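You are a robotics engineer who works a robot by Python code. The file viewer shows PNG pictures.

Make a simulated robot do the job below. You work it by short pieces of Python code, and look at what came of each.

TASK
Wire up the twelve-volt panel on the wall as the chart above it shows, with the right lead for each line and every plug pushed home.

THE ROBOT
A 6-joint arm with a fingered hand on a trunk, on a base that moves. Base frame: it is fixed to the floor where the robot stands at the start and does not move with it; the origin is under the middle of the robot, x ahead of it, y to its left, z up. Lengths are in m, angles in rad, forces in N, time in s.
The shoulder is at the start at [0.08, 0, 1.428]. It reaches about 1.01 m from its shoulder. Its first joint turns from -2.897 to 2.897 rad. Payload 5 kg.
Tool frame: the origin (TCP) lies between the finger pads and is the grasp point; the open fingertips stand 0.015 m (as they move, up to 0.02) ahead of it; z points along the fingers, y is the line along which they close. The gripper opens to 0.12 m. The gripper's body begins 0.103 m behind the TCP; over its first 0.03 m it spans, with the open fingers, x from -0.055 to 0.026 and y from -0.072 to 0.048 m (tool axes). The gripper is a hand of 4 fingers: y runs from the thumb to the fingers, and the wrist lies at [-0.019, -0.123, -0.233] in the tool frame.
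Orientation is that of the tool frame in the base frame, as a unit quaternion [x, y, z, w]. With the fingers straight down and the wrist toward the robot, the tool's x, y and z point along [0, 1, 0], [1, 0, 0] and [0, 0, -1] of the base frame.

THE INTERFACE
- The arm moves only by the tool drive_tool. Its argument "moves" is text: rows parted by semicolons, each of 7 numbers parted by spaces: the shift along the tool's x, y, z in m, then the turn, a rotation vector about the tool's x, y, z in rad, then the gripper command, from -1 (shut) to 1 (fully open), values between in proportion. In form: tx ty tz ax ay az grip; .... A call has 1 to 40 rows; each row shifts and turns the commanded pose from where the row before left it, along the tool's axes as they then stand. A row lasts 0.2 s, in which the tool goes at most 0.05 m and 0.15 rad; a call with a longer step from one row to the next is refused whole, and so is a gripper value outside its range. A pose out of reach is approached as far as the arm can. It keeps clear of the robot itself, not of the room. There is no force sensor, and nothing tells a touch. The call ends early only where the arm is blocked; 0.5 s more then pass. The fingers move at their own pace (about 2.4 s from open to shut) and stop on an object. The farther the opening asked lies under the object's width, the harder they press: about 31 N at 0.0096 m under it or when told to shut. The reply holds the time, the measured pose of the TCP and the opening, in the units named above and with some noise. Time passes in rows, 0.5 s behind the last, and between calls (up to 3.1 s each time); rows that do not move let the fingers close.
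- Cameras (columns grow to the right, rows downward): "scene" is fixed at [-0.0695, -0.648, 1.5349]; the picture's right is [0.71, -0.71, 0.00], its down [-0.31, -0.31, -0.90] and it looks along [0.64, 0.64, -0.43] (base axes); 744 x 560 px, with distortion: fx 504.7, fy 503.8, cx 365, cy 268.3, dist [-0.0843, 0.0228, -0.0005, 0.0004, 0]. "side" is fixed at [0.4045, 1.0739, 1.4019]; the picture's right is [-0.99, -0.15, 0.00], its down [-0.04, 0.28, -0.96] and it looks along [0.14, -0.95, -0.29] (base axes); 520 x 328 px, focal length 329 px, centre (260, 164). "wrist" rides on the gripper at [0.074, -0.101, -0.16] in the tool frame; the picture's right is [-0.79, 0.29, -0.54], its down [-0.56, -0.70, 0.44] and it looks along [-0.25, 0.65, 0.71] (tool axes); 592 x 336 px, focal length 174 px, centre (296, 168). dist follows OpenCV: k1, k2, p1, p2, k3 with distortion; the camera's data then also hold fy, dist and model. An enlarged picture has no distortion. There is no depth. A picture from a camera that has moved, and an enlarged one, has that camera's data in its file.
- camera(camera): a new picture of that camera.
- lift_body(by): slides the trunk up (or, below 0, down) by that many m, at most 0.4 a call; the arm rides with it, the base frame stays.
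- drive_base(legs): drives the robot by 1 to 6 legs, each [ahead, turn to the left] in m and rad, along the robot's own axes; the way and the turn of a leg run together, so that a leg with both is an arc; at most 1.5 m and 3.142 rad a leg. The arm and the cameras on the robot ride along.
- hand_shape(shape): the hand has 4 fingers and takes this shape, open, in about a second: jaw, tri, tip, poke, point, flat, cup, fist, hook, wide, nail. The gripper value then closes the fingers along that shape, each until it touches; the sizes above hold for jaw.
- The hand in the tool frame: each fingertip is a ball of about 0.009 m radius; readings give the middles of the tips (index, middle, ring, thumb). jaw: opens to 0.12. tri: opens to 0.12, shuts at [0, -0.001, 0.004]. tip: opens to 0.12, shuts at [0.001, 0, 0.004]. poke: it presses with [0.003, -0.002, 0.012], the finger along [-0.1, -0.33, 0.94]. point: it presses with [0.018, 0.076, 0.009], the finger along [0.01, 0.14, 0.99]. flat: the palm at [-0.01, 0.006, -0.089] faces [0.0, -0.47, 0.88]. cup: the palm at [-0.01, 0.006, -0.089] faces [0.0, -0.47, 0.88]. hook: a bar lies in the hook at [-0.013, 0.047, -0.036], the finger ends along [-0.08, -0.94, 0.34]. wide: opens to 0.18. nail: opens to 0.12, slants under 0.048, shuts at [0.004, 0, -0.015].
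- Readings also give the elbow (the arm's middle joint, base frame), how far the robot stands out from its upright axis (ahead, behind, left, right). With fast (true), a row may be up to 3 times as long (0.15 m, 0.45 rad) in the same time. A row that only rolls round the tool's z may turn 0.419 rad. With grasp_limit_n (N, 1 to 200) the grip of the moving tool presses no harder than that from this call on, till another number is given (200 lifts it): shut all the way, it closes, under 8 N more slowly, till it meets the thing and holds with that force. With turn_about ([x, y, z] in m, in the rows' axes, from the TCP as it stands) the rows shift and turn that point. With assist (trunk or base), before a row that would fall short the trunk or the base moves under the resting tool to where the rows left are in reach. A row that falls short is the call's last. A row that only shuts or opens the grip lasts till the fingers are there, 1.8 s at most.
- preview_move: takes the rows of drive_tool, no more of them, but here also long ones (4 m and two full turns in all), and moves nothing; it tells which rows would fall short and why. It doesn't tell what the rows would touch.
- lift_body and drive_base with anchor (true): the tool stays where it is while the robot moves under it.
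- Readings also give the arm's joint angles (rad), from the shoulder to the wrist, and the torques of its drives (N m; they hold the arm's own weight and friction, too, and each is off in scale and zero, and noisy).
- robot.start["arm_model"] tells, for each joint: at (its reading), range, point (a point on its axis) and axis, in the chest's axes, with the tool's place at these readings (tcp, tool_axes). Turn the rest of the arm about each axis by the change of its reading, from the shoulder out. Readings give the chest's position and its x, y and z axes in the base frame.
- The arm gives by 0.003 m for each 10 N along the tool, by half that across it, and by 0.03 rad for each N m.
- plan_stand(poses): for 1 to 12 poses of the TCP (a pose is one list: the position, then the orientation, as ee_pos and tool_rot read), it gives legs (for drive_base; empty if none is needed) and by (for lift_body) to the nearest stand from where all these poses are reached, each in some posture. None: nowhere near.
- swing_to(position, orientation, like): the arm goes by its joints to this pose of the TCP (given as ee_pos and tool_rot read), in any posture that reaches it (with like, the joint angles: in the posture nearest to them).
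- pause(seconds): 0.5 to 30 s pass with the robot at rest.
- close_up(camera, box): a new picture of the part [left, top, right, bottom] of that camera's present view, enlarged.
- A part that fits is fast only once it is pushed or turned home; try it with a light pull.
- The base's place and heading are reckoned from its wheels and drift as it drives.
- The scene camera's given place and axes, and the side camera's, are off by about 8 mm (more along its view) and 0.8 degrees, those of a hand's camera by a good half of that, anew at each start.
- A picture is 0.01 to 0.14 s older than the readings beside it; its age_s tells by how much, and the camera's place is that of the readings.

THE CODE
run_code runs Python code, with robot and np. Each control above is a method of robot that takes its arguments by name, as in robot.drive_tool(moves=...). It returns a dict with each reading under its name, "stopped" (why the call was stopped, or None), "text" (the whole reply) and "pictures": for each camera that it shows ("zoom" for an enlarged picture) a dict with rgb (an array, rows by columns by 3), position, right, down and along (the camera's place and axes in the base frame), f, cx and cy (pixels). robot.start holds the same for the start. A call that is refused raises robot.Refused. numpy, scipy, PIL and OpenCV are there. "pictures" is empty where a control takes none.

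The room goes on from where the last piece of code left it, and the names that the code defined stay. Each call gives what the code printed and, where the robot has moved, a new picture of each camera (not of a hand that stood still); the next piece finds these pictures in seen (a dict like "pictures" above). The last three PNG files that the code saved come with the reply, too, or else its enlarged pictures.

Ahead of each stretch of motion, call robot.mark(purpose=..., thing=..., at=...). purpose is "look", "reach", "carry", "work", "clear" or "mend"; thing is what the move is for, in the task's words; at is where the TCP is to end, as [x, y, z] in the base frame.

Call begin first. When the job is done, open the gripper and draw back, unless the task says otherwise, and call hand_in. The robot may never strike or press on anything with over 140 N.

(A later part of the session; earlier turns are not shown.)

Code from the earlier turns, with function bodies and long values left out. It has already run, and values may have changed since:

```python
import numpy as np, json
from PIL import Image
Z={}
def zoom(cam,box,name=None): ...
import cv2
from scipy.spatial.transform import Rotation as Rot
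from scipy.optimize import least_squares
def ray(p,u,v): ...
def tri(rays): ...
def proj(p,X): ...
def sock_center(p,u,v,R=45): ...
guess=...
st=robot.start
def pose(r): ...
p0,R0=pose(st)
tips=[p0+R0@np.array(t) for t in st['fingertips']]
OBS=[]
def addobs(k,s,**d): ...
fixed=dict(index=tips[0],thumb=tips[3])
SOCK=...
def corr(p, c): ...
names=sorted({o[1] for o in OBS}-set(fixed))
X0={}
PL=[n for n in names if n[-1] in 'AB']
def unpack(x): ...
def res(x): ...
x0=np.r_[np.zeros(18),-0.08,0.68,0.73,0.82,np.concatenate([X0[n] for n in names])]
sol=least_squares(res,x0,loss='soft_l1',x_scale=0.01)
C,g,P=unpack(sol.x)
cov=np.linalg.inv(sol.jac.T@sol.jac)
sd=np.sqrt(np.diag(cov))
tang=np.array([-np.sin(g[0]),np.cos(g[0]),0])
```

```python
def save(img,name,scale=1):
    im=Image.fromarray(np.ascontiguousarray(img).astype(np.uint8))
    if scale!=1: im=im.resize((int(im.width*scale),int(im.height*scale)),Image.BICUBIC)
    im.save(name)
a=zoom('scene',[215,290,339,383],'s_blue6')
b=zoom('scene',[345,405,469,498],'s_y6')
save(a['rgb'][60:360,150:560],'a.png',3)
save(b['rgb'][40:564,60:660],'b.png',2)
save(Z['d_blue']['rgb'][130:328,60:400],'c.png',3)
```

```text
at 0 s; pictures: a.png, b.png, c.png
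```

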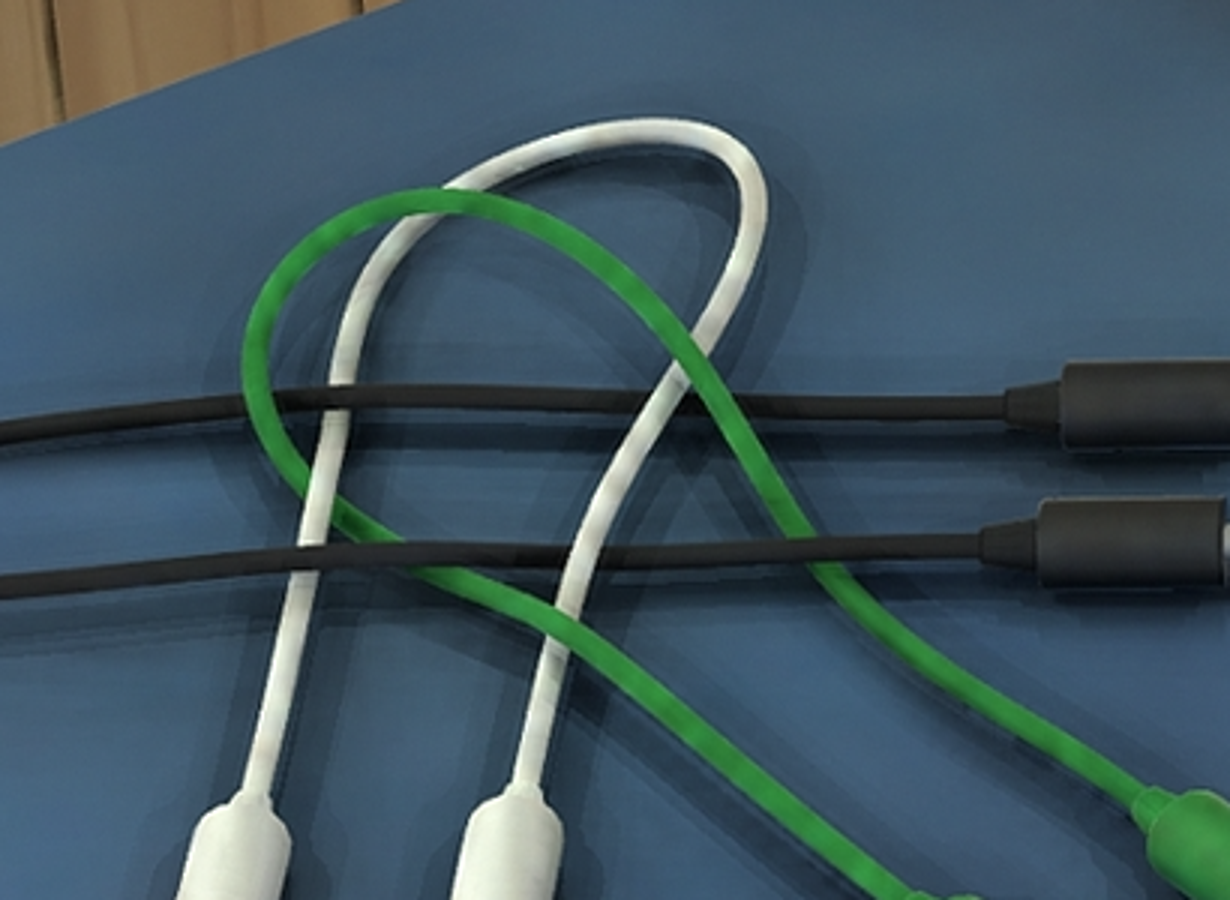

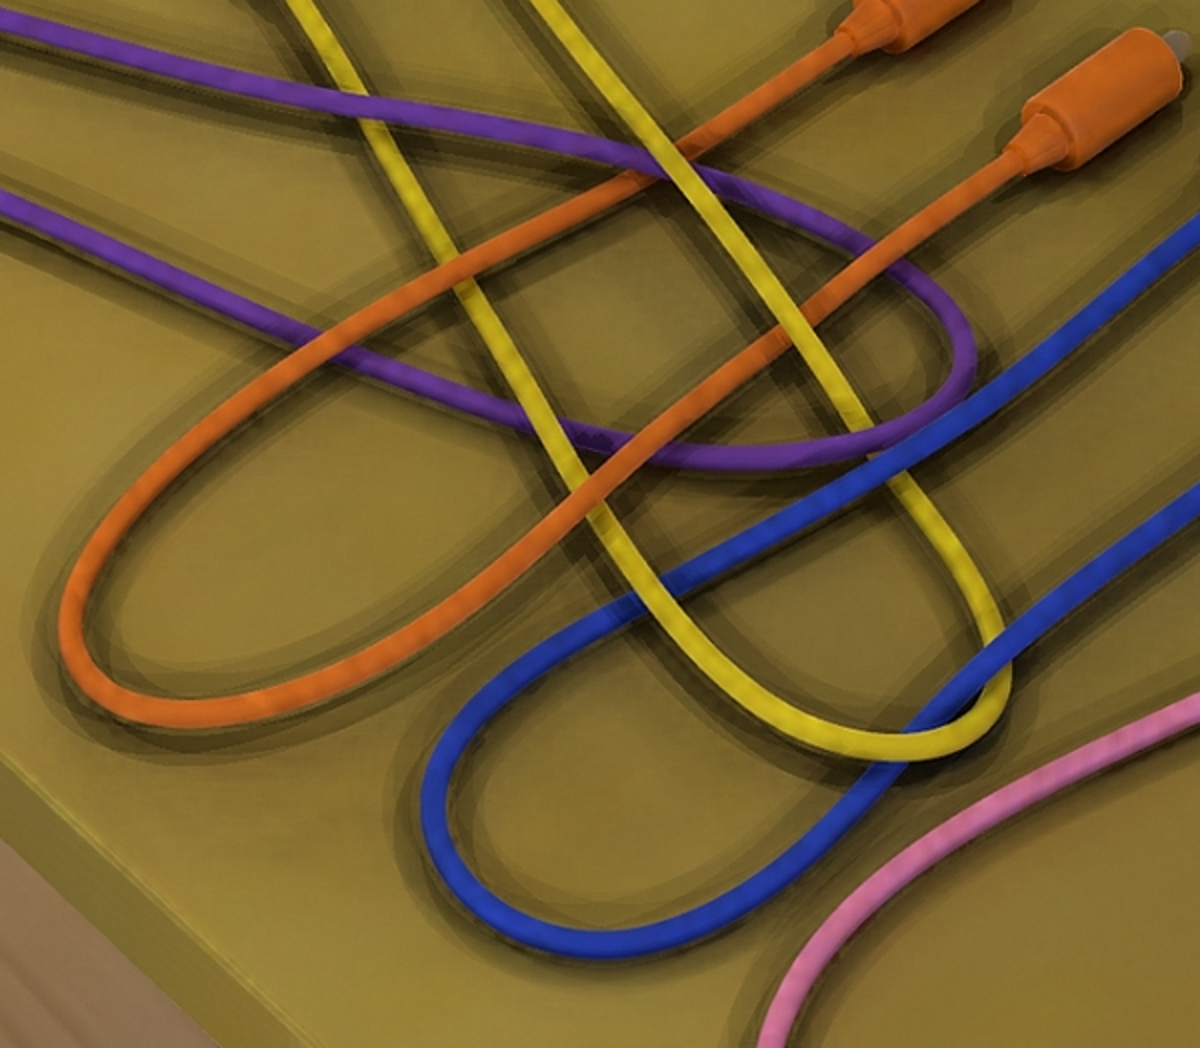

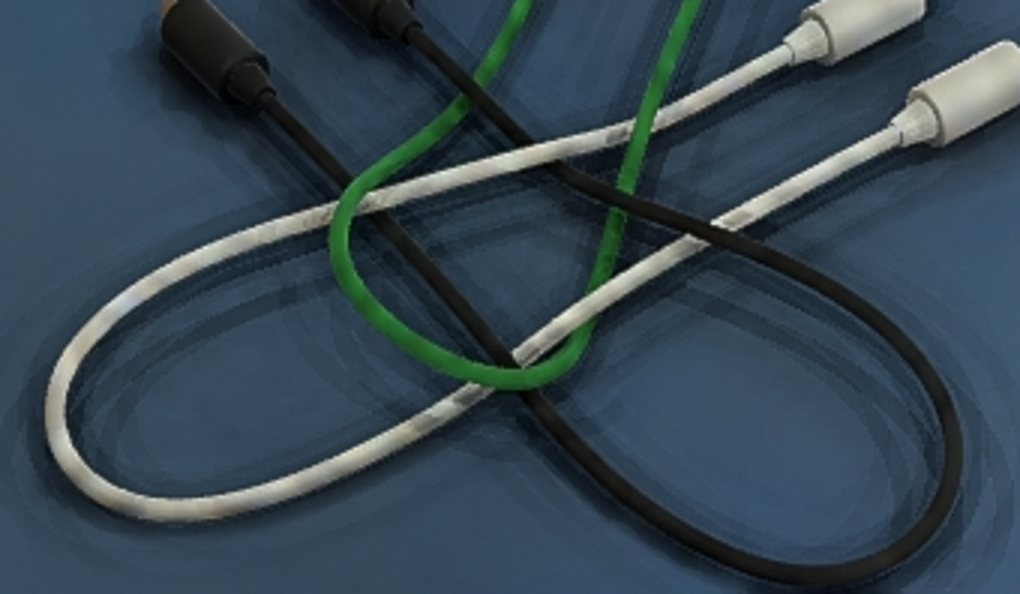

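```python
AM=st['arm_model']
Q0=np.array(AM['at']);RNG=np.array(AM['range']);PT=np.array(AM['point']);AX=np.array(AM['axis'])
ACT=[0,1,3,4,5,6]
TA=np.array(AM['tool_axes']).T; U_,_,V_=np.linalg.svd(TA);TA=U_@V_
def rod(a,t):
    a=a/np.linalg.norm(a);K=np.array([[0,-a[2],a[1]],[a[2],0,-a[0]],[-a[1],a[0],0]])
    return np.eye(3)+np.sin(t)*K+(1-np.cos(t))*K@K
CH=np.array(st['chest position'])
def fk(q,ch=None,full=False):
    ch=CH if ch is None else ch
    R=np.eye(3);t=np.zeros(3);pts=[];axs=[]
    for i in ACT:
        pts.append(R@PT[i]+t+ch);axs.append(R@AX[i])
        Ri=rod(AX[i],q[i]-Q0[i]); t=t+R@(PT[i]-Ri@PT[i]); R=R@Ri
    p=R@np.array(AM['tcp'])+t+ch
    return (p,R@TA,np.array(pts),np.array(axs)) if full else (p,R@TA)
def ik(p,R,q,ch=None,it=60,lim=True):
    q=np.array(q,float)
    for _ in range(it):
        pp,RR,pts,axs=fk(q,ch,True)
        e=np.r_[p-pp,0.3*Rot.from_matrix(R@RR.T).as_rotvec()]
        if np.linalg.norm(e)<1e-5: break
        J=np.vstack([np.cross(axs,pp-pts).T,0.3*axs.T])
        dq=J.T@np.linalg.solve(J@J.T+1e-5*np.eye(6),e)
        m=abs(dq).max()
        if m>0.4: dq*=0.4/m
        q[ACT]+=dq
        if lim: q=np.clip(q,RNG[:,0],RNG[:,1])
    return q,np.linalg.norm(e)
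rng=np.random.default_rng(0)
def ik_all(p,R,ch=None,n=30):
    out=[]
    for _ in range(n):
        q=rng.uniform(RNG[:,0],RNG[:,1]); q[0]=rng.uniform(-1,1);q[1]=rng.uniform(0,1.5)
        q,e=ik(p,R,q,ch)
        if e<1e-4 and not any(abs(q-o).max()<0.02 for o in out): out.append(q)
    return out
YAW=g[0]
NRM=np.array([np.cos(YAW),np.sin(YAW),0]);TAN=np.array([-np.sin(YAW),np.cos(YAW),0]);UP=np.array([0,0,1.])
def gripR(psi,th,roll=0):
    d=np.array([np.cos(psi),np.sin(psi),0])
    z=-np.cos(th)*UP+np.sin(th)*d; x=np.cos(th)*d+np.sin(th)*UP
    return rod(d,roll)@np.array([x,np.cross(z,x),z]).T
print(fk(Q0,full=True))
for th in (25,40):
  print('theta',th)
  for n in ['solar','load','feed','fan','f7','usb','f15']:
    print(n,[q.round(2).tolist() for q in ik_all(P[n]-0.016*NRM,gripR(YAW,np.radians(th)),n=14)])
for psi in range(-180,180,30):
    print(psi,[q.round(2).tolist() for q in ik_all(np.array([0.55,0,0.83]),gripR(np.radians(psi),np.radians(35)),n=16)])
```

```text
(array([0.468 , 0.5525, 1.1759]), array([[-0.0004,  1.    , -0.0001],
       [ 1.    ,  0.0004,  0.0005],
       [ 0.0005, -0.0001, -1.    ]]), array([[ 0.0807, -0.0004,  1.5343],
       [ 0.0807, -0.0004,  1.4293],
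       [ 0.2282,  0.297 ,  1.1904],
       [ 0.274 ,  0.3895,  1.2421],
       [ 0.3451,  0.5329,  1.4089],
       [ 0.3872,  0.5329,  1.353 ]]), array([[ 0.0001,  0.0002, -1.    ],
       [ 0.8959, -0.4442,  0.    ],
       [ 0.8959, -0.4442,  0.    ],
       [ 0.3076,  0.6203,  0.7215],
       [ 0.5388, -0.7386,  0.4053],
       [ 0.6017,  0.0006, -0.7987]]))
theta 25
solar [[-0.8, 1.27, 0.0, 0.34, 2.41, 1.84, -0.67], [-0.8, 1.27, 0.0, 0.33, -0.74, -1.84, 2.47]]
load [[-0.66, 0.74, 0.0, 1.05, 2.36, 1.87, -0.91], [-0.66, 0.74, 0.0, 1.05, -0.78, -1.87, 2.24]]
feed [[-0.44, 0.48, 0.0, 1.5, -0.81, -1.87, 1.93], [-0.44, 0.48, 0.0, 1.5, 2.34, 1.87, -1.21]]
fan [[-0.18, 0.52, 0.0, 1.88, -0.82, -1.99, 1.46], [-0.18, 0.52, 0.0, 1.88, 2.32, 1.99, -1.68]]
f7 [[0.08, 0.32, 0.0, 1.76, 2.5, 1.62, -1.63], [0.08, 0.32, 0.0, 1.76, -0.64, -1.62, 1.51]]
usb [[0.34, 0.53, 0.0, 1.86, -0.52, -1.77, 1.17], [0.34, 0.53, 0.0, 1.86, 2.62, 1.77, -1.97]]
f15 [[0.34, 0.36, 0.0, 1.7, -0.51, -1.48, 1.33], [0.34, 0.36, 0.0, 1.7, 2.63, 1.48, -1.81]]
theta 40
solar [[-0.85, 1.03, 0.0, 0.73, 2.2, 1.85, -0.65], [-0.85, 1.03, 0.0, 0.73, -0.94, -1.85, 2.49]]
load [[-0.71, 0.62, 0.0, 1.16, -0.93, -1.76, 2.4], [-0.71, 0.62, 0.0, 1.16, 2.21, 1.76, -0.74]]
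feed [[-0.49, 0.36, 0.0, 1.6, 2.23, 1.69, -1.01], [-0.49, 0.36, 0.0, 1.6, -0.91, -1.69, 2.13]]
fan [[-0.2, 0.37, 0.0, 2.0, 2.32, 1.78, -1.49], [-0.2, 0.37, 0.0, 2.0, -0.82, -1.78, 1.65]]
f7 [[0.09, 0.18, 0.0, 1.85, 2.49, 1.37, -1.44], [0.09, 0.18, 0.0, 1.85, -0.65, -1.37, 1.7]]
usb [[0.37, 0.38, 0.0, 1.99, 2.71, 1.54, -1.81], [0.37, 0.38, 0.0, 1.99, -0.43, -1.54, 1.33]]
f15 [[0.37, 0.22, 0.0, 1.79, -0.46, -1.22, 1.48], [0.37, 0.22, 0.0, 1.79, 2.68, 1.22, -1.66]]
-180 []
-150 []
-120 []
-90 []
-60 []
-30 [[-0.43, 0.15, 0.0, 1.47, 2.3, 1.83, -0.55], [-0.43, 0.15, 0.0, 1.47, -0.84, -1.83, 2.59]]
0 [[-0.37, -0.09, 0.0, 1.75, -0.83, -1.41, 2.18], [-0.37, -0.09, 0.0, 1.75, 2.32, 1.41, -0.96]]
30 [[-0.11, -0.25, 0.0, 1.89, -0.49, -0.91, 1.53], [-0.11, -0.25, 0.0, 1.89, 2.65, 0.91, -1.62]]
60 [[0.23, -0.21, 0.0, 1.85, 0.36, -0.85, 0.38], [0.23, -0.21, 0.0, 1.85, -2.78, 0.85, -2.76]]
90 [[0.41, -0.01, 0.0, 1.66, 0.77, -1.25, -0.3], [0.41, -0.01, 0.0, 1.66, -2.37, 1.25, 2.84]]
120 [[0.41, 0.25, 0.0, 1.34, 0.86, -1.59, -0.71], [0.41, 0.25, 0.0, 1.34, -2.28, 1.59, 2.43]]
150 [[0.32, 0.52, 0.0, 0.91, 0.78, -1.81, -1.12], [0.32, 0.52, 0.0, 0.91, -2.37, 1.81, 2.02]]
at 0 s; pictures: none, as the robot has not moved
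```

```python
ZP=g[3]
def cam(k): return corr(Z[k],C[k[0]])
def onz(p,u,v,z):
    o,d=ray(p,u+.5,v+.5); return o+d*(z-o[2])/d[2]
ends={'redA':('s_y1',(412,93.5),(497,86)),'redB':('s_y1',(429,141),(516,133)),'yelA':('s_y1',(339,299),(298,239)),'yelB':('s_y1',(418,275),(375,217)),
'purA':('s_y1',(197,310),(107,287)),'purB':('s_y1',(164,367),(70,343)),'oraA':('s_y1',(562,327),(629,280)),'oraB':('s_y1',(629,373),(696,325)),
'bluA':('s_y2',(381,122),(438,78)),'bluB':('s_y2',(449,168),(509,122)),'pinA':('s_y2',(504,223),(562,171)),'pinB':('s_y2',(582,273),(638,218)),
'whiA':('s_blue',(288,339),(274,396)),'whiB':('s_blue',(369,338),(356,393)),'greA':('s_blue',(479,372),(538,416)),'greB':('s_blue',(549,341),(607,384)),'blaA':('s_blue',(510,226),(597,224)),'blaB':('s_blue',(503,266),(592,265))}
HEAD={}
for n,(k,a,b) in ends.items():
    A=onz(cam(k),*a,ZP);B=onz(cam(k),*b,ZP);d=B-A
    HEAD[n]=np.arctan2(d[1],d[0]);print(n,np.degrees(HEAD[n]).round(),np.linalg.norm(d).round(4),'n,t',(P[n]@NRM).round(3),(P[n]@TAN).round(3))
s0=corr(st['pictures']['scene'],C['s'])
for uv in [(193,324),(296,288),(551,442),(435,553),(259,389),(372,335)]:
    X=onz(s0,*uv,ZP-0.0075);print(uv,X,X@NRM,X@TAN)
def ik2(p,R,ch=None):
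    for q in ([0,0.3,0,1.5,-0.6,-1.5,1.8],[0,0.3,0,1.5,0.6,-1.3,0],[0,0.6,0,1.0,-0.6,-1.8,2.8],[0,0.6,0,1.0,0.6,-1.8,-1.5],[0,0.6,0,1.0,0.0,-1.8,-2.8]):
        q,e=ik(p,R,q,ch,it=30)
        if e<1e-4: return q
for dz in (0,0.13):
  for th in (25,35,45):
    for pos in ([0.55,0.25,0.83],[0.55,-0.2,0.83]):
        print(dz,th,pos,[psi for psi in range(-180,180,15) if ik2(np.array(pos),gripR(np.radians(psi),np.radians(th)),CH+[0,0,dz]) is not None])
```

```text
redA -37.0 0.0455 n,t 0.699 0.027
redB -37.0 0.0453 n,t 0.677 -0.007
yelA 69.0 0.046 n,t 0.55 -0.029
yelB 69.0 0.0457 n,t 0.589 -0.041
purA 115.0 0.0451 n,t 0.479 0.006
purB 115.0 0.0456 n,t 0.444 -0.014
oraA -3.0 0.0471 n,t 0.631 -0.133
oraB -4.0 0.0464 n,t 0.632 -0.172
bluA -3.0 0.0453 n,t 0.652 -0.203
bluB -4.0 0.0463 n,t 0.652 -0.244
pinA -2.0 0.0471 n,t 0.644 -0.28
pinB -2.0 0.0467 n,t 0.645 -0.32
whiA -132.0 0.048 n,t 0.455 0.322
whiB -133.0 0.0464 n,t 0.485 0.297
greA -93.0 0.0483 n,t 0.526 0.231
greB -94.0 0.0482 n,t 0.566 0.231
blaA -43.0 0.0456 n,t 0.631 0.345
blaB -44.0 0.0455 n,t 0.605 0.314
(193, 324) [0.4327 0.5191 0.8211] 0.39714376321684575 0.5467998208973083
(296, 288) [0.7723 0.4883 0.8211] 0.7379881443463069 0.5386539493972311
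(551, 442) [ 0.7149 -0.3977  0.8211] 0.7397787631022126 -0.3491864524759334
(435, 553) [ 0.3628 -0.38    0.8211] 0.3873058830859365 -0.3549934629381849
(259, 389) [0.4025 0.1538 0.8211] 0.3913538470783561 0.18028317492864934
(372, 335) [0.7467 0.1301 0.8211] 0.7363868662778733 0.1796333228606352
0 25 [0.55, 0.25, 0.83] [-180, -165, -30, -15, 0, 15, 30, 45, 60, 75, 90, 105, 120, 135, 150, 165]
0 25 [0.55, -0.2, 0.83] [-105, -75, -60, -45, -30, -15, 0, 15, 30, 45, 60, 75, 90, 105, 120, 135, 150]
0 35 [0.55, 0.25, 0.83] [-15, 0, 15, 30, 45, 60, 75, 90, 105, 120, 135, 150, 165]
0 35 [0.55, -0.2, 0.83] [-75, -60, -45, -30, -15, 0, 15, 30, 45, 60, 75, 90, 105, 120]
0 45 [0.55, 0.25, 0.83] [-15, 0, 15, 30, 45, 60, 75, 90, 105, 120, 135, 150]
0 45 [0.55, -0.2, 0.83] [-90, -60, -45, -30, -15, 0, 15, 30, 45, 60, 75, 90, 105]
0.13 25 [0.55, 0.25, 0.83] [0, 15, 30, 45, 60, 75, 90, 105, 120, 135, 150]
0.13 25 [0.55, -0.2, 0.83] [-60, -45, -30, -15, 0, 15, 30, 45, 60, 75, 90, 105]
0.13 35 [0.55, 0.25, 0.83] [0, 15, 30, 45, 60, 75, 90, 105, 120, 135]
0.13 35 [0.55, -0.2, 0.83] [-45, -30, -15, 0, 15, 30, 45, 60, 75, 90]
0.13 45 [0.55, 0.25, 0.83] [15, 30, 45, 60, 75, 90, 105, 120]
0.13 45 [0.55, -0.2, 0.83] [-30, -15, 0, 15, 30, 45, 60, 75]
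at 0 s; pictures: none, as the robot has not moved
```

```python
WT=TA.T@(PT[5]-np.array(AM['tcp'])); A7=TA.T@AX[6]
print(WT,A7)
qz=np.zeros(7); _,Rz,ptz,axz=fk(qz,np.zeros(3),True); print(Rz,ptz,axz)
SH=PT[1]
L1=np.linalg.norm(PT[3]-PT[1]);L2=np.linalg.norm(PT[5]-PT[3])
def wrap(a): return (a+np.pi)%(2*np.pi)-np.pi
def ik_an(p,R,ch=None,margin=0.0):
    ch=CH if ch is None else ch
    w=p+R@WT-ch-SH; D=np.linalg.norm(w); out=[]
    c=(D*D-L1*L1-L2*L2)/(2*L1*L2)
    if abs(c)>1: return out
    q4=np.arccos(c); b=np.arctan2(L2*np.sin(q4),L1+L2*np.cos(q4))
    for s in (1,-1):
        q1=-np.arctan2(s*w[1],s*w[0]); a=np.arctan2(s*np.hypot(w[0],w[1]),-w[2]); q2=a-b
        R3=rod(axz[0],q1)@rod(axz[1],q2)@rod(axz[2],q4)
        M=R3.T@R@Rz.T
        e1,e2=axz[3],axz[4]; B=np.array([np.cross(e2,e1),e2,e1]).T
        U,_,V=np.linalg.svd(B);B=U@V
        ang=Rot.from_matrix(B.T@M@B).as_euler('ZYZ')
        for an in (ang,np.array([ang[0]+np.pi,-ang[1],ang[2]+np.pi])):
            q=np.array([q1,q2,0,q4,wrap(an[0]),an[1],wrap(an[2])])
            if np.all(q[ACT]>=RNG[ACT,0]+margin) and np.all(q[ACT]<=RNG[ACT,1]-margin): out.append(q)
    return out
print(ik_an(*fk(Q0)),Q0)
def ranges(l):
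    out=[];
    for v in l:
        if out and v-out[-1][1]<=5: out[-1][1]=v
        else: out.append([v,v])
    return out
for dz in (0.06,0,-0.1,-0.2,-0.3):
  for th in (25,35,45):
    print(dz,th,[ranges([psi for psi in range(-180,180,5) if ik_an(np.array(pos),gripR(np.radians(psi),np.radians(th)),CH+[0,0,dz],0.02)]) for pos in ([0.55,0.25,0.83],[0.55,0,0.83],[0.55,-0.2,0.83])])
```

```text
[-0.0194 -0.1229 -0.233 ] [-0.      0.6018  0.7986]
[[ 0.0001  0.7987 -0.6017]
 [ 1.      0.      0.0002]
 [ 0.0002 -0.6017 -0.7987]] [[ 0.0799 -0.0003  0.1051]
 [ 0.0799 -0.0003  0.0001]
 [ 0.1186 -0.0002 -0.4071]
 [ 0.08   -0.0002 -0.5158]
 [ 0.08   -0.0001 -0.747 ]
 [ 0.08   -0.0001 -0.817 ]] [[ 0.0001  0.0002 -1.    ]
 [-0.     -1.     -0.0002]
 [-0.     -1.     -0.0002]
 [ 0.0002  0.0002 -1.    ]
 [-0.0001 -1.0001 -0.0002]
 [ 0.0001  0.0001 -1.    ]]
[array([-1.1105,  0.947 ,  0.    ,  1.3165,  2.5403,  1.8798, -2.3325]), array([-1.1105,  0.947 ,  0.    ,  1.3165, -0.6013, -1.8798,  0.8091])] [-1.1105  0.8521  0.      1.5244 -0.6253 -1.9722  0.7399]
0.06 25 [[[-25, 175]], [[-85, 175]], [[-85, 135]]]
0.06 35 [[[-25, 160]], [[-75, 150]], [[-80, 115]]]
0.06 45 [[[-20, 145]], [[-65, 135]], [[-75, 100]]]
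0 25 [[[-180, -165], [-45, 175]], [[-180, -140], [-125, -100], [-50, 175]], [[-105, 155]]]
0 35 [[[-40, 175]], [[-95, -85], [-60, 175]], [[-100, 130]]]
0 45 [[[-35, 160]], [[-80, 150]], [[-90, 115]]]
-0.1 25 [[[-180, -130], [-5, 175]], [[-25, 160]], [[-50, 150]]]
-0.1 35 [[[-180, -160], [-10, 175]], [[-30, 155]], [[-60, 160]]]
-0.1 45 [[[-180, -180], [-20, 175]], [[-40, 150]], [[-65, 135]]]
-0.2 25 [[[15, 175]], [[-5, 135]], [[-35, 120]]]
-0.2 35 [[[5, 170]], [[-15, 130]], [[-45, 115]]]
-0.2 45 [[[-5, 170]], [[-25, 130]], [[-55, 110]]]
-0.3 25 [[[35, 150]], [[20, 110]], [[-10, 95]]]
-0.3 35 [[[20, 150]], [[0, 110]], [[-30, 95]]]
-0.3 45 [[[5, 150]], [[-15, 115]], [[-40, 100]]]
at 0 s; pictures: none, as the robot has not moved
```

```python
oa=np.arctan2(0.0387,0.4072);ob=np.arctan2(-0.0386,0.3399)
def ik_an(p,R,ch=None,margin=0.0):
    ch=CH if ch is None else ch
    w=p+R@WT-ch-SH; D=np.linalg.norm(w); out=[]
    c=(D*D-L1*L1-L2*L2)/(2*L1*L2)
    if abs(c)>1: return out
    be=np.arccos(c); b=np.arctan2(L2*np.sin(be),L1+L2*np.cos(be)); q4=be+oa-ob
    for s in (1,-1):
        q1=-np.arctan2(s*w[1],s*w[0]); a=np.arctan2(s*np.hypot(w[0],w[1]),-w[2]); q2=a-b-oa
        if not RNG[1,0]<q2<RNG[1,1]: continue
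        R3=rod(np.array([0,0,-1.]),q1)@rod(np.array([0,-1.,0]),q2+q4)
        M=R3.T@R@Rz.T
        B=np.diag([1.,-1,-1])
        ang=Rot.from_matrix(B.T@M@B).as_euler('ZYZ')
        for an in (ang,np.array([ang[0]+np.pi,-ang[1],ang[2]+np.pi])):
            q=np.array([q1,q2,0,q4,wrap(an[0]),an[1],wrap(an[2])])
            if np.all(q[ACT]>=RNG[ACT,0]+margin) and np.all(q[ACT]<=RNG[ACT,1]-margin): out.append(q)
    return out
print(ik_an(*fk(Q0)),Q0)
for dz in (0.13,0.06,0,-0.1,-0.2):
  for th in (25,35,45):
    print(dz,th,[ranges([psi for psi in range(-180,180,5) if ik_an(np.array(pos),gripR(np.radians(psi),np.radians(th)),CH+[0,0,dz],0.02)]) for pos in ([0.55,0.25,0.83],[0.55,0,0.83],[0.55,-0.2,0.83])])
print('insertion rolls')
for th in (30,40):
  for n in ['solar','cin','cout','charge','load','feed','pump','f2','radio','f7','usb','f15']:
    print(th,n,[ranges([ro for ro in range(-120,120,5) if ik_an(P[n]-0.016*NRM,gripR(YAW,np.radians(th),np.radians(ro)),CH+[0,0,dz],0.02)]) for dz in (0,0.06,0.13)])
```

```text
[array([-1.1105,  0.8523,  0.    ,  1.5243,  2.5163,  1.9724, -2.4017]), array([-1.1105,  0.8523,  0.    ,  1.5243, -0.6253, -1.9724,  0.7399])] [-1.1105  0.8521  0.      1.5244 -0.6253 -1.9722  0.7399]
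0.13 25 [[[-5, 155]], [[-55, 150]], [[-65, 110]]]
0.13 35 [[[-5, 140]], [[-50, 130]], [[-60, 95]]]
0.13 45 [[[0, 125]], [[-40, 110]], [[-55, 80]]]
0.06 25 [[[-25, 175]], [[-85, 175]], [[-85, 135]]]
0.06 35 [[[-25, 160]], [[-75, 150]], [[-80, 115]]]
0.06 45 [[[-20, 145]], [[-65, 135]], [[-75, 100]]]
0 25 [[[-180, -165], [-45, 175]], [[-180, -140], [-125, -120], [-40, 175]], [[-105, -105], [-70, 155]]]
0 35 [[[-40, 175]], [[-95, -95], [-45, 175]], [[-100, 130]]]
0 45 [[[-35, 160]], [[-50, 150]], [[-90, 115]]]
-0.1 25 [[[-180, -165], [-130, -130], [5, 175]], [[-15, 145]], [[-45, 135]]]
-0.1 35 [[[-180, -160], [-5, 175]], [[-25, 140]], [[-55, 130]]]
-0.1 45 [[[-180, -180], [-10, 175]], [[-35, 140]], [[-60, 135]]]
-0.2 25 [[[25, 165]], [[0, 125]], [[-25, 110]]]
-0.2 35 [[[10, 160]], [[-10, 125]], [[-40, 105]]]
-0.2 45 [[[0, 160]], [[-20, 120]], [[-50, 105]]]
insertion rolls
30 solar [[[0, 115]], [[5, 115]], [[10, 115]]]
30 cin [[[-35, -35], [45, 115]], [[-25, 115]], [[-15, 115]]]
30 cout [[[-65, -20], [55, 115]], [[-50, 115]], [[-35, 115]]]
30 charge [[[0, 115]], [[5, 115]], [[15, 115]]]
30 load [[[-20, 115]], [[-15, 115]], [[0, 115]]]
30 feed [[[-60, 115]], [[-45, 115]], [[-30, 115]]]
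30 pump [[[-120, 0], [65, 115]], [[-110, 115]], [[-75, 115]]]
30 f2 [[[-75, 115]], [[-60, 115]], [[-40, 115]]]
30 radio [[[-120, 10], [75, 115]], [[-120, 115]], [[-90, 115]]]
30 f7 [[[-95, 115]], [[-75, 110]], [[-55, 95]]]
30 usb [[[-120, 40], [75, 115]], [[-115, 110]], [[-95, 100]]]
30 f15 [[[-95, 100]], [[-75, 90]], [[-60, 75]]]
40 solar [[[-5, 115]], [[0, 115]], [[5, 115]]]
40 cin [[[-45, 115]], [[-35, 115]], [[-20, 115]]]
40 cout [[[-120, 115]], [[-65, 115]], [[-45, 115]]]
40 charge [[[-5, 115]], [[5, 115]], [[15, 115]]]
40 load [[[-30, 115]], [[-15, 115]], [[-5, 115]]]
40 feed [[[-70, 115]], [[-50, 115]], [[-35, 115]]]
40 pump [[[-120, 115]], [[-120, 115]], [[-90, 115]]]
40 f2 [[[-90, 115]], [[-65, 115]], [[-45, 115]]]
40 radio [[[-120, 115]], [[-120, 115]], [[-105, 115]]]
40 f7 [[[-105, 115]], [[-85, 115]], [[-60, 110]]]
40 usb [[[-120, 115]], [[-120, 115]], [[-100, 115]]]
40 f15 [[[-100, 115]], [[-80, 100]], [[-60, 85]]]
at 0 s; pictures: none, as the robot has not moved
```

```python
def onface(p,u,v,n0=None):
    n0=g[1] if n0 is None else n0
    o,d=ray(p,u+.5,v+.5); X=o+d*(n0-o@NRM)/(d@NRM); return X
def ntz(X): return np.array([X@NRM,X@TAN,X[2]])
for k,uv in [('s_p4',(681,509)),('s_p4',(727,238)),('s_p2',(90,408)),('s_p2',(90,187)),('s_p1',(61,32)),('s_p1',(76,256)),('s_p5',(388,417)),('s_p5',(143,287)),('s_p3',(720,457))]:
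    print(k,uv,ntz(onface(cam(k),*uv)))
a=zoom('side',[230,20,430,220],'d_arm')
q=cam('d_arm'); im=cv2.resize(a['rgb'],None,fx=2.5,fy=2.5,interpolation=cv2.INTER_CUBIC)
for nm,t in dict(cam=[0.074,-0.101,-0.16],wrist=WT,tcp=[0,0,0],palm=[-0.01,0.006,-0.089],fl=WT+0.07*A7).items():
    uv=proj(q,p0+R0@np.array(t))*2.5; cv2.circle(im,tuple(uv.astype(int).tolist()),4,(255,0,0),-1); print(nm,uv/2.5,(p0+R0@np.array(t)-q['position'])@q['along'],q['f'])
save(im,'a.png')
b=zoom('scene',[0,0,260,290],'s_arm');save(b['rgb'],'b.png',1.5)
```

```text
s_p4 (681, 509) [ 0.6926 -0.2921  0.9581]
s_p4 (727, 238) [ 0.6926 -0.2921  1.0593]
s_p2 (90, 408) [0.6926 0.1978 0.9587]
s_p2 (90, 187) [0.6926 0.1966 1.0606]
s_p1 (61, 32) [0.6926 0.4903 1.1895]
s_p1 (76, 256) [0.6926 0.4905 1.0821]
s_p5 (388, 417) [0.6926 0.2601 0.9589]
s_p5 (143, 287) [0.6926 0.4468 0.9568]
s_p3 (720, 457) [ 0.6926 -0.2941  1.0882]
cam [273.9532 160.5978] 0.4308023179268357 540.2
wrist [296.95    65.9998] 0.494726787197729 540.2
tcp [158.0975 300.2029] 0.561995662879874 540.2
palm [154.5304 214.7249] 0.5464069057466207 540.2
fl [246.6177 127.0808] 0.5171084129757415 540.2
at 0 s; pictures: a.png, b.png
```

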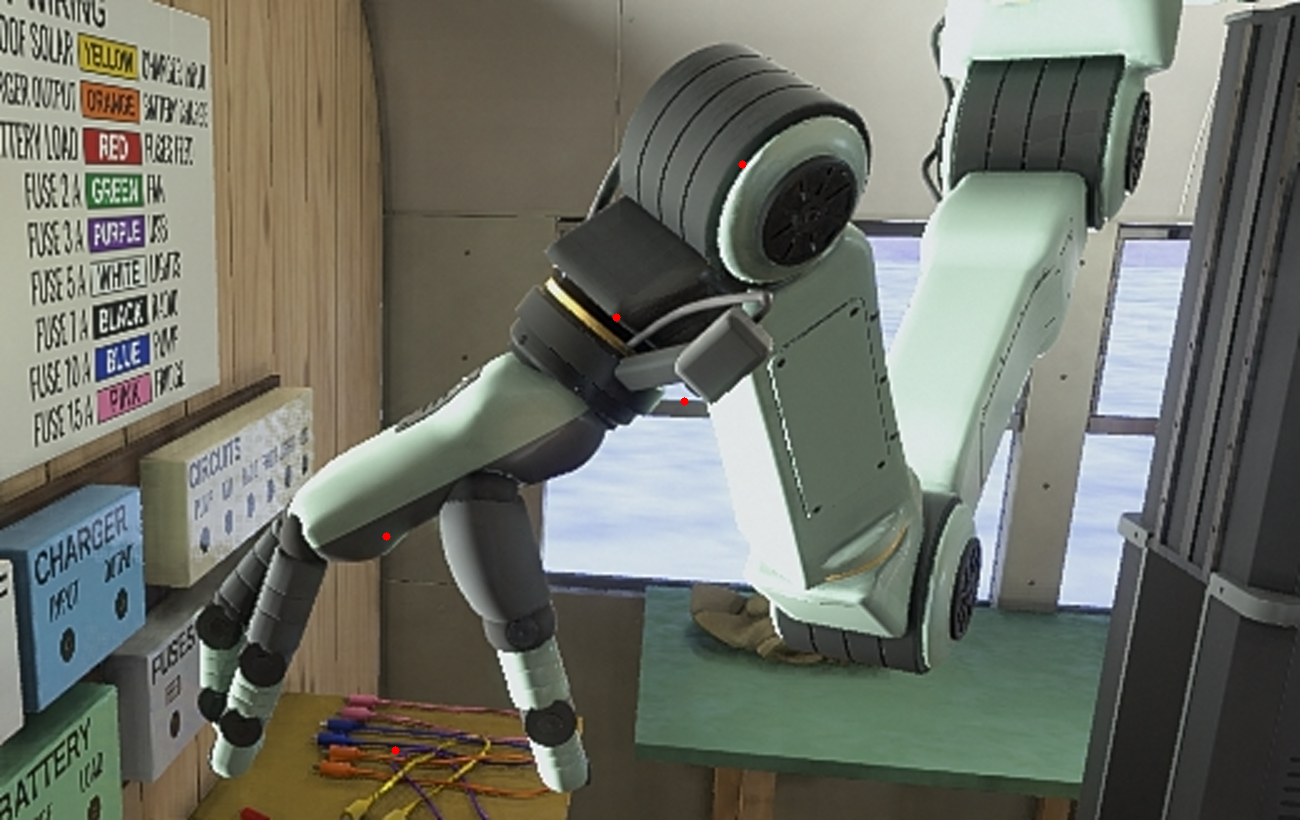

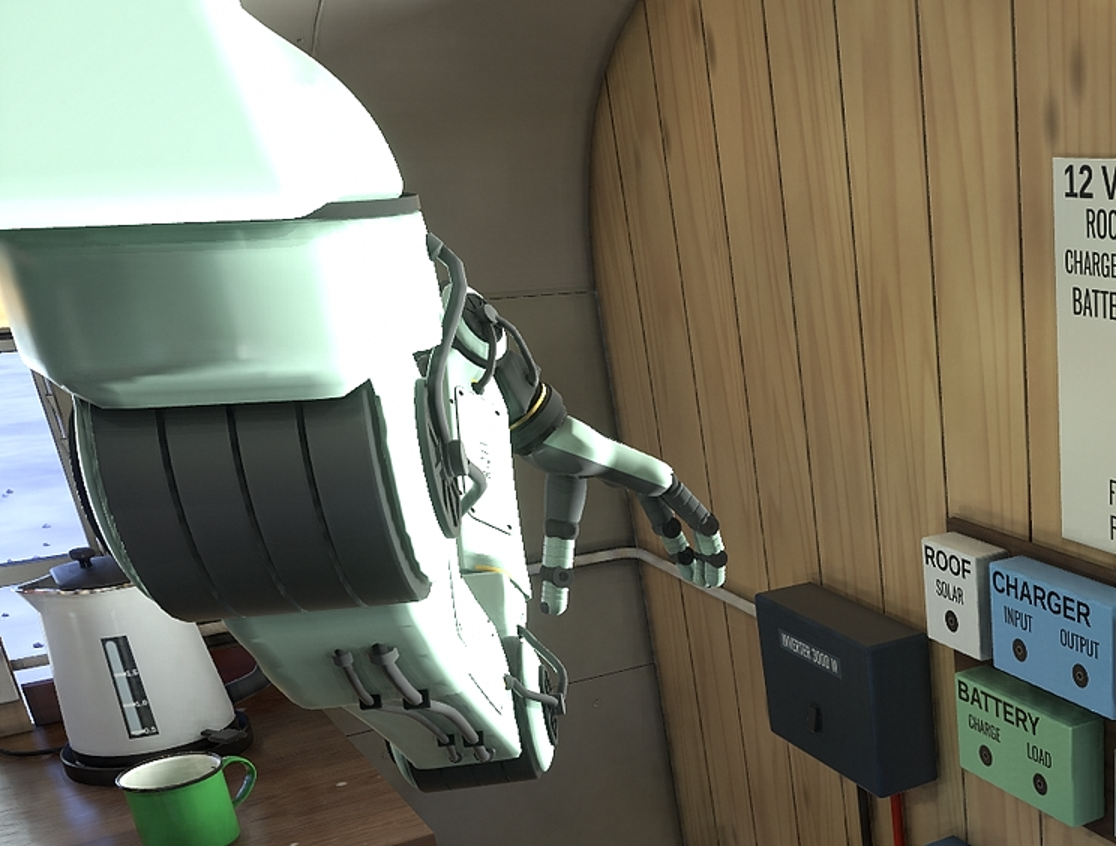

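```python
robot.mark(purpose='reach',thing='red lead, first plug',at=P['redB'].round(3).tolist())
r=robot.hand_shape(shape='tip');print(r['text'])
a=zoom('side',[200,90,340,230],'d_tip');save(a['rgb'],'a.png',2)
b=zoom('scene',[110,115,240,225],'s_tip');save(b['rgb'],'b.png')
```

```text
time: 0.9
ee_pos: [0.4676, 0.5528, 1.1744]
tool_rot: [0.707, 0.707, 0.0, 0.0]
opening: 0.116
shape: tip
fingertips: [[0.0005, 0.065, 0.0052], [-0.012, -0.0036, -0.0492], [-0.0331, -0.0084, -0.063], [0.0003, -0.0697, 0.0014]]
joint angles: [-1.11, 0.852, 0.0, 1.524, -0.627, -1.972, 0.74]
joint torques: [0.71, 27.82, 0.97, 7.71, -0.71, 1.36, 0.14]
elbow: [0.226, 0.2997, 1.1873]
trunk travel left (down, up): [-0.707, 0.133]
robot x, y, heading: [0.0015, 0.0034, -0.003]
stands out: [0.543, 0.296, 0.644, 0.338]
chest position: [0.0007, -0.0001, 1.4292]
chest axes: [[1.0, 0.0, 0.0], [0.0, 1.0, -0.0002], [0.0, 0.0002, 1.0]]
at 1 s; pictures: scene, wrist, side, a.png, b.png
```

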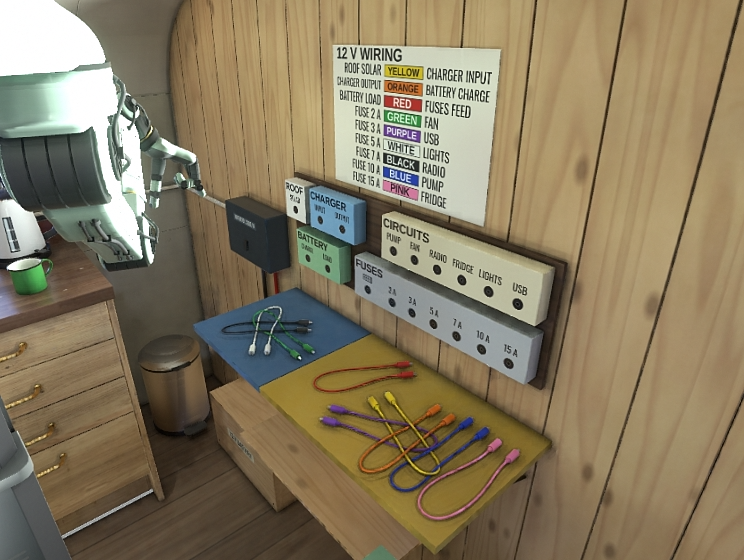

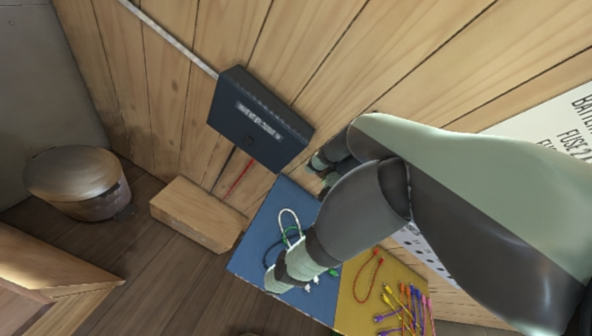

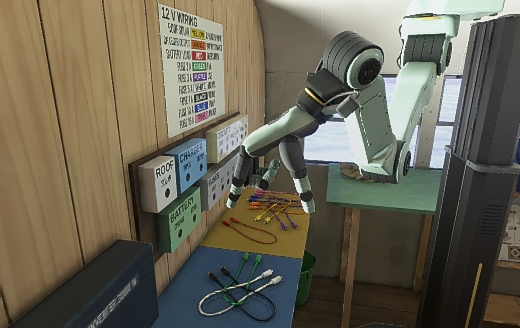

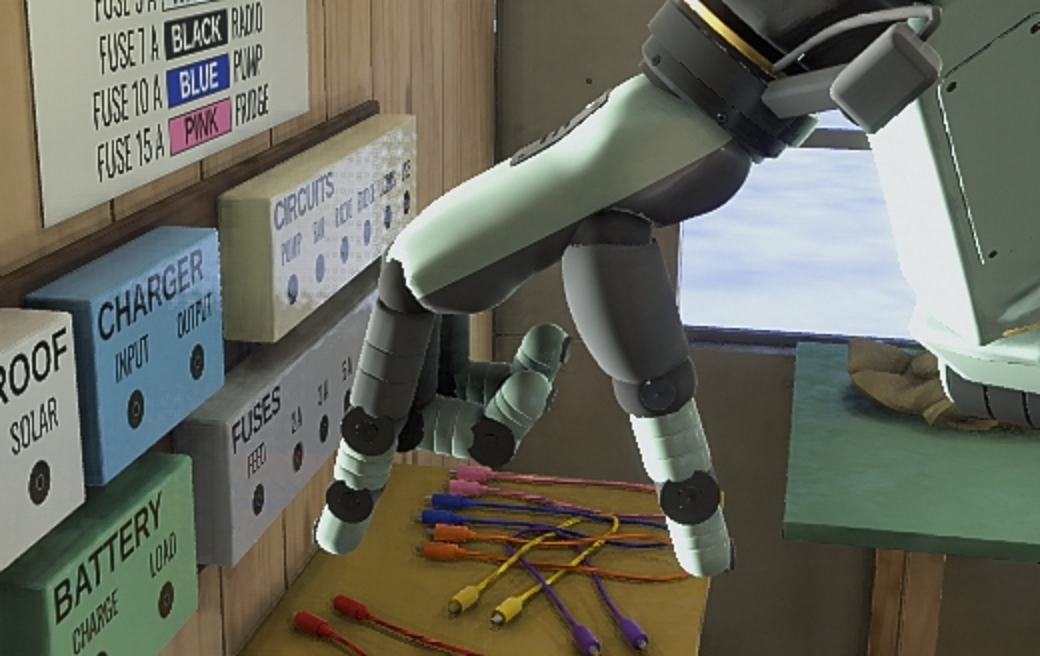

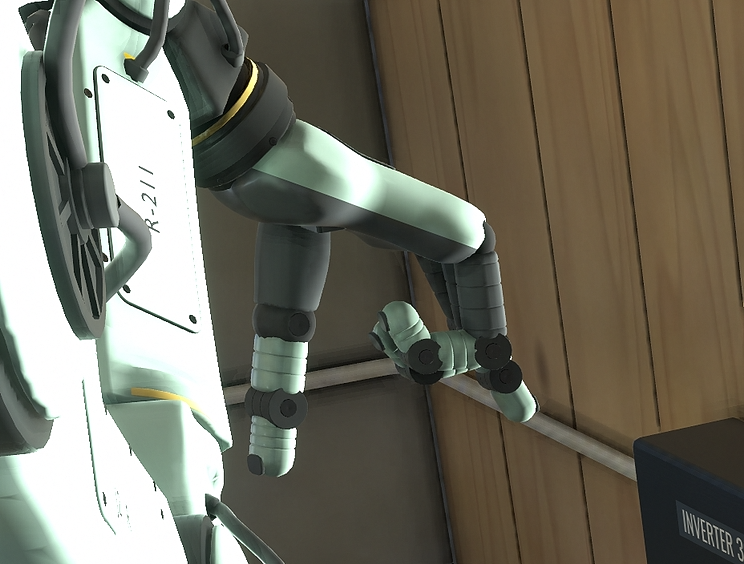

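```python
p0,R0=pose(r)
for nm,a,b in [('ringPIP',(492,353),None),('ringDIP',(426,357),None),('midDIP',(424,372),(492/2,441/2)),('idxDIP',(505,377),(349/2,500/2)),('thumbIP',(288,408),(689/2,498/2)),('thumbMP',(298,324),(657/2,393/2))]:
    if b is not None: X,e=tri([ray(cam('s_tip'),*a),ray(cam('d_tip'),*b)]);print(nm,R0.T@(X-p0),e[0])
    else:
        o,d=ray(cam('s_tip'),*a);o=R0.T@(o-p0);d=R0.T@d;print(nm,o+d*(-0.044-o[0])/d[0])
def seg(a,b,r,n=3): return [(np.array(a)+(np.array(b)-np.array(a))*s,r) for s in np.linspace(0,1,n)]
HS=[(WT,.06),(WT+.07*A7,.042),(WT+.095*A7,.04),(np.array([0.079,-0.114,-0.174]),.024),(np.array([0.05,-0.09,-0.16]),.012)]
for x in (0.008,-0.014,-0.038): HS+=seg([x,-0.035,-0.135],[x,0.032,-0.095],.018,4)
HS+=seg([0,-0.04,-0.11],[0,-0.035,-0.06],.02)+seg([0,-0.035,-0.055],[0,-0.022,-0.02],.012)
HS+=seg([0.008,0.036,-0.088],[0.003,0.036,-0.04],.012)+seg([0.003,0.036,-0.04],[0.001,0.026,-0.017],.012,2)
HS+=seg([-0.036,0.036,-0.09],[-0.036,0.038,-0.042],.011)+seg([-0.036,0.038,-0.042],[-0.034,0.007,-0.042],.011,2)+seg([-0.014,0.04,-0.033],[-0.013,0.01,-0.03],.011,2)
HC=np.array([h[0] for h in HS]);HR=np.array([h[1] for h in HS])
ZT=ZP-0.0073
BOX=[((g[1],1,-0.295,0.198,0.957,1.061)),((g[1],1,-0.295,0.11,1.087,1.19)),((g[1],1,0.26,0.447,0.957,1.061)),((g[1],1,0.195,0.491,1.082,1.19)),((0.73,1,-0.32,0.51,0.94,1.21)),((0.742,1,-2,2,0,3)),((0.39,1,-0.355,0.547,ZT-0.03,ZT)),((0.65,1,0.55,0.85,0.86,1.12))]
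BOX=np.array(BOX)
def clear(p,R,q=None,ch=None,table=True,detail=False):
    c=p+HC@R.T;rr=HR
    if q is not None:
        pts=fk(q,ch,True)[2]; ex=np.array([pts[2]+(pts[4]-pts[2])*s for s in (0,.25,.5,.75)])
        c=np.vstack([c,ex]);rr=np.r_[HR,[.075,.07,.06,.055]]
    c=np.c_[c@NRM,c@TAN,c[:,2]]
    B=BOX if table else np.delete(BOX,6,0)
    d=np.maximum(np.maximum(B[None,:,0::2]-c[:,None],c[:,None]-B[None,:,1::2]),0)
    D=np.linalg.norm(d,axis=2)-rr[:,None]
    return (D.min(),np.unravel_index(D.argmin(),D.shape)) if detail else D.min()
def gR(psi,th,roll=0):
    # th>0: pin toward tool +x ; th<0: reversed grip
    d=np.array([np.cos(psi),np.sin(psi),0])
    return rod(d,roll)@(gripR(psi,th) if th>0 else gripR(psi+np.pi,th))
rad=np.radians
for n in ['redA','redB','blaA','blaB','greA','greB','whiA','whiB','purA','purB','yelA','yelB']:
    for th in (25,35,-35,-45):
        R=gR(HEAD[n],rad(th));p=P[n]+[0,0,0.002]-R@[0,0,0.004]
        s=ik_an(p,R,margin=0.02);print(n,th,round(clear(p,R,table=False),3),[q.round(2).tolist() for q in s if q[5]<0])
for th in (-35,-45):
  for n in ['solar','cin','cout','charge','load','feed','pump','f2','f7','usb','f15']:
    print(th,n,[ranges([ro for ro in range(-180,180,5) if ik_an(P[n]-0.016*NRM,gR(YAW,rad(th),rad(ro)),CH+[0,0,dz],0.02)]) for dz in (0,0.06)])
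```

```text
ringPIP [-0.044   0.0311 -0.0393]
ringDIP [-0.044  -0.0036 -0.0441]
midDIP [-0.0136  0.0086 -0.0283] 0.0005783550515015256
idxDIP [ 0.0048  0.0596 -0.0103] 0.0010340429754948928
thumbIP [ 0.0005 -0.0609 -0.0187] 0.003247649459825115
thumbMP [ 0.0015 -0.0481 -0.058 ] 0.0035099935275693665
redA 25 -0.035 [[-0.25, 0.7, 0.0, 0.67, -0.7, -1.67, 2.64]]
redA 35 -0.024 [[-0.29, 0.63, 0.0, 0.72, -0.82, -1.63, 2.78]]
redA -35 0.003 [[0.1, 0.18, 0.0, 1.51, 0.37, -0.9, -1.35]]
redA -45 0.014 [[0.06, 0.11, 0.0, 1.53, 0.3, -0.7, -1.4]]
redB 25 -0.024 [[-0.2, 0.56, 0.0, 0.92, -0.72, -1.73, 2.53]]
redB 35 -0.024 [[-0.25, 0.5, 0.0, 0.95, -0.83, -1.67, 2.68]]
redB -35 0.013 [[0.18, 0.13, 0.0, 1.57, 0.43, -0.94, -1.44]]
redB -45 0.028 [[0.15, 0.05, 0.0, 1.59, 0.4, -0.74, -1.52]]
blaA 25 -0.024 []
blaA 35 -0.002 []
blaA -35 0.048 [[-0.63, 0.29, 0.0, 1.35, -0.44, -0.89, -0.26]]
blaA -45 0.063 [[-0.7, 0.28, 0.0, 1.29, -0.7, -0.84, -0.13]]
blaB 25 -0.007 []
blaB 35 0.019 []
blaB -35 0.071 [[-0.62, 0.19, 0.0, 1.49, -0.44, -0.93, -0.27]]
blaB -45 0.086 [[-0.7, 0.18, 0.0, 1.43, -0.7, -0.88, -0.14]]
greA 25 -0.014 []
greA 35 -0.014 []
greA -35 0.119 [[-0.75, 0.22, 0.0, 1.45, -0.85, -1.55, 0.56]]
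greA -45 0.12 [[-0.8, 0.29, 0.0, 1.28, -0.97, -1.6, 0.56]]
greB 25 -0.056 []
greB 35 -0.057 []
greB -35 0.08 [[-0.7, 0.31, 0.0, 1.33, -0.85, -1.5, 0.56]]
greB -45 0.081 [[-0.74, 0.38, 0.0, 1.14, -0.97, -1.54, 0.58]]
whiA 25 0.008 [[-0.49, 0.86, 0.0, 0.34, 0.47, -1.81, -1.82]]
whiA 35 -0.012 []
whiA -35 0.161 [[-0.88, 0.62, 0.0, 0.81, -0.69, -1.96, 1.3]]
whiA -45 0.141 []
whiB 25 -0.022 []
whiB 35 -0.043 []
whiB -35 0.134 [[-0.81, 0.63, 0.0, 0.8, -0.71, -1.93, 1.27]]
whiB -45 0.113 []
purA 25 0.14 [[0.5, 0.01, 0.0, 1.72, 0.75, -1.6, -0.71]]
purA 35 0.14 [[0.55, 0.07, 0.0, 1.57, 0.86, -1.67, -0.69]]
purA -35 -0.012 []
purA -45 -0.028 []
purB 25 0.173 [[0.59, -0.04, 0.0, 1.78, 0.77, -1.67, -0.78]]
purB 35 0.172 [[0.64, 0.03, 0.0, 1.63, 0.86, -1.75, -0.75]]
purB -35 0.023 []
purB -45 0.006 []
yelA 25 0.108 [[0.4, -0.11, 0.0, 1.84, 0.41, -1.09, 0.05]]
yelA 35 0.115 [[0.5, -0.1, 0.0, 1.77, 0.65, -1.08, -0.06]]
yelA -35 0.001 []
yelA -45 0.011 []
yelB 25 0.071 [[0.4, -0.01, 0.0, 1.74, 0.41, -1.08, 0.05]]
yelB 35 0.079 [[0.49, -0.0, 0.0, 1.66, 0.64, -1.07, -0.05]]
yelB -35 -0.038 []
yelB -45 -0.028 [[0.44, 0.85, 0.0, 0.29, 0.59, -1.93, 2.77], [-2.7, -1.12, 0.0, 0.29, -2.59, -1.66, 2.59]]
-35 solar [[[-60, 110]], [[-55, 95]]]
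-35 cin [[[-90, 120]], [[-85, 105]]]
-35 cout [[[-125, 135]], [[-110, 110]]]
-35 charge [[[-60, 85]], [[-55, 70]]]
-35 load [[[-80, 90]], [[-75, 75]]]
-35 feed [[[-115, 90]], [[-105, 75]]]
-35 pump [[[-180, -55], [-25, 175]], [[-160, 115]]]
-35 f2 [[[-135, 85]], [[-115, 70]]]
-35 f7 [[[-155, 55]], [[-135, 45]]]
-35 usb [[[-180, -35], [-10, 55], [165, 175]], [[-175, 40]]]
-35 f15 [[[-155, 30]], [[-135, 20]]]
-45 solar [[[-75, 115]], [[-70, 100]]]
-45 cin [[[-110, 135]], [[-100, 115]]]
-45 cout [[[-155, 160]], [[-130, 125]]]
-45 charge [[[-75, 85]], [[-65, 70]]]
-45 load [[[-95, 95]], [[-85, 80]]]
-45 feed [[[-135, 100]], [[-115, 80]]]
-45 pump [[[-180, 175]], [[-180, 175]]]
-45 f2 [[[-150, 100]], [[-130, 75]]]
-45 f7 [[[-170, 70]], [[-150, 50]]]
-45 usb [[[-180, 75], [140, 175]], [[-180, 55], [170, 175]]]
-45 f15 [[[-165, 35]], [[-150, 25]]]
at 1 s; pictures: none, as the robot has not moved
```

```python
from scipy.interpolate import CubicSpline, PchipInterpolator
from scipy.spatial.transform import Slerp, RotationSpline
class S_: pass
S=S_(); S.r=r; S.grip=1.0; S.log=[]
def cur(): return pose(S.r)
def curq(): return np.array(S.r['joint angles'])
def chest(): return np.array(S.r['chest position'])
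def W(n,t,z): return n*NRM+t*TAN+z*UP
def gv(w): return float(np.clip(w/0.06-1,-1,1))
def timed(f,vmax=0.04,wmax=0.12,ramp=3,N=400):
    ss=np.linspace(0,1,N); ps=[f(s) for s in ss]
    d=np.array([max(np.linalg.norm(b[0]-a[0])/vmax,Rot.from_matrix(a[1].T@b[1]).magnitude()/wmax) for a,b in zip(ps,ps[1:])])
    cum=np.r_[0,np.cumsum(d+1e-9)]; T=cum[-1]
    n=max(1,int(np.ceil(T)))
    while True:
        w=np.array([min(1,(i+1)/ramp,(n-i)/ramp) for i in range(n)])
        if w.sum()>=T-1e-6: break
        n+=1
    u=np.cumsum(w)/w.sum()*T
    return [f(float(np.clip(np.interp(x,cum,ss),0,1))) for x in u]
def spline(wps,start=None):
    wps=[start or cur()]+list(wps)
    d=[max(np.linalg.norm(b[0]-a[0]),0.2*Rot.from_matrix(a[1].T@b[1]).magnitude(),1e-6)**0.75 for a,b in zip(wps,wps[1:])]
    k=np.r_[0,np.cumsum(d)];k/=k[-1]
    pp=PchipInterpolator(k,np.array([ntz(w[0]) for w in wps])); rr=Slerp(k,Rot.from_matrix(np.array([w[1] for w in wps])))
    return lambda s:(W(*pp(s)),rr(s).as_matrix())
def near(p,R,q,ch=None,margin=0.0):
    s=ik_an(p,R,chest() if ch is None else ch,margin)
    return min(s,key=lambda x:abs(x-q).sum()) if s else None
def check(path,q=None,verbose=True):
    q=curq() if q is None else q; ok=True; cm=(1,);jm=0;mm=9
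    for i,(p,R) in enumerate(path):
        q2=near(p,R,q)
        if q2 is None: print('no IK at',i,'of',len(path),ntz(p),q.round(2));ok=False;continue
        jm=max(jm,abs(q2-q).max());q=q2; mm=min(mm,(q-RNG[:,0])[ACT].min(),(RNG[:,1]-q)[ACT].min())
        c=clear(p,R,q,chest(),detail=True)
        if c[0]<cm[0]: cm=(c[0],i,int(c[1][0]),int(c[1][1]))
    if verbose: print(f'rows {len(path)} max joint step {jm:.2f} limit margin {mm:.2f} clearance {cm[0]:.3f} (row,sphere,box {cm[1:]}) q_end {q.round(2)}')
    return ok and jm<0.5 and cm[0]>-0.001
def mkrows(path,grips,start=None):
    p,R=start or cur(); rows=[]
    if np.isscalar(grips): grips=[grips]*len(path)
    for (p2,R2),gg in zip(path,grips):
        rows.append(' '.join(f'{v:.5f}' for v in np.r_[R.T@(p2-p),Rot.from_matrix(R.T@R2).as_rotvec(),gg])); p,R=p2,R2
    return rows
def send(rows,**kw):
    for i in range(0,len(rows),40):
        S.r=robot.drive_tool(moves='; '.join(rows[i:i+40]),**kw); S.grip=float(rows[i:i+40][-1].split()[-1])
        if S.r['stopped']: print('STOPPED',S.r['stopped']);break
    S.log.append({k:v for k,v in S.r.items() if k not in('pictures','text')})
    return S.r
def go(wps,grip=None,vmax=0.04,wmax=0.12,ramp=3,dry=False,force=False,**kw):
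    path=timed(spline(wps),vmax,wmax,ramp)
    ok=check(path)
    if dry or not(ok or force):
        if not ok: print('NOT OK')
        return path
    send(mkrows(path,S.grip if grip is None else grip),**kw); report(wps[-1]); return path
def report(t=None):
    p,R=cur(); s=f"t={S.r['time']} ntz {ntz(p)} open {S.r['opening']}"
    if t is not None: s+=f" err mm {(ntz(p-t[0])*1000).round(1)} rot {(Rot.from_matrix(R@t[1].T).as_rotvec()*1000).round(0)}"
    print(s,'tips',S.r['fingertips'][0],S.r['fingertips'][3])
TIPC=np.array([0.0005,0,0.004])
def dirv(psi): return np.array([np.cos(psi),np.sin(psi),0])
def pickpose(c,psi,th,up=0.0,back=0.002,zt=None):
    R=gR(psi,th); X=np.array(c,float)-back*dirv(psi); X[2]=(ZT if zt is None else zt)+0.0095+up
    return X-R@TIPC,R
pg,Rg=pickpose(P['redB'],HEAD['redB'],rad(-45))
hov=(pg+W(-0.075,0.03,0.10),Rg)
mid=(W(0.52,0.27,1.07),Slerp([0,1],Rot.from_matrix([cur()[1],Rg]))(0.62).as_matrix())
path=go([mid,hov],dry=True)
print(robot.preview_move(moves='; '.join(mkrows(path,gv(0.026))))['text'])
r2=robot.camera(camera='wrist');print(r2.keys(),r2['text'])
```

```text
rows 18 max joint step 0.18 limit margin 0.03 clearance 0.066 (row,sphere,box (17, 30, 0)) q_end [ 0.07 -0.11  0.    2.06  0.24 -1.01 -1.3 ]
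every row is in reach
fingertips at the last pose, as now bent (base frame): [[0.639, 0.035, 0.93], [0.575, -0.002, 0.977], [0.577, -0.008, 1.002], [0.558, -0.071, 0.932]]
dict_keys(['stopped', 'text', 'taken', 'pictures']) taken
at 1 s; pictures: scene, wrist, side
```

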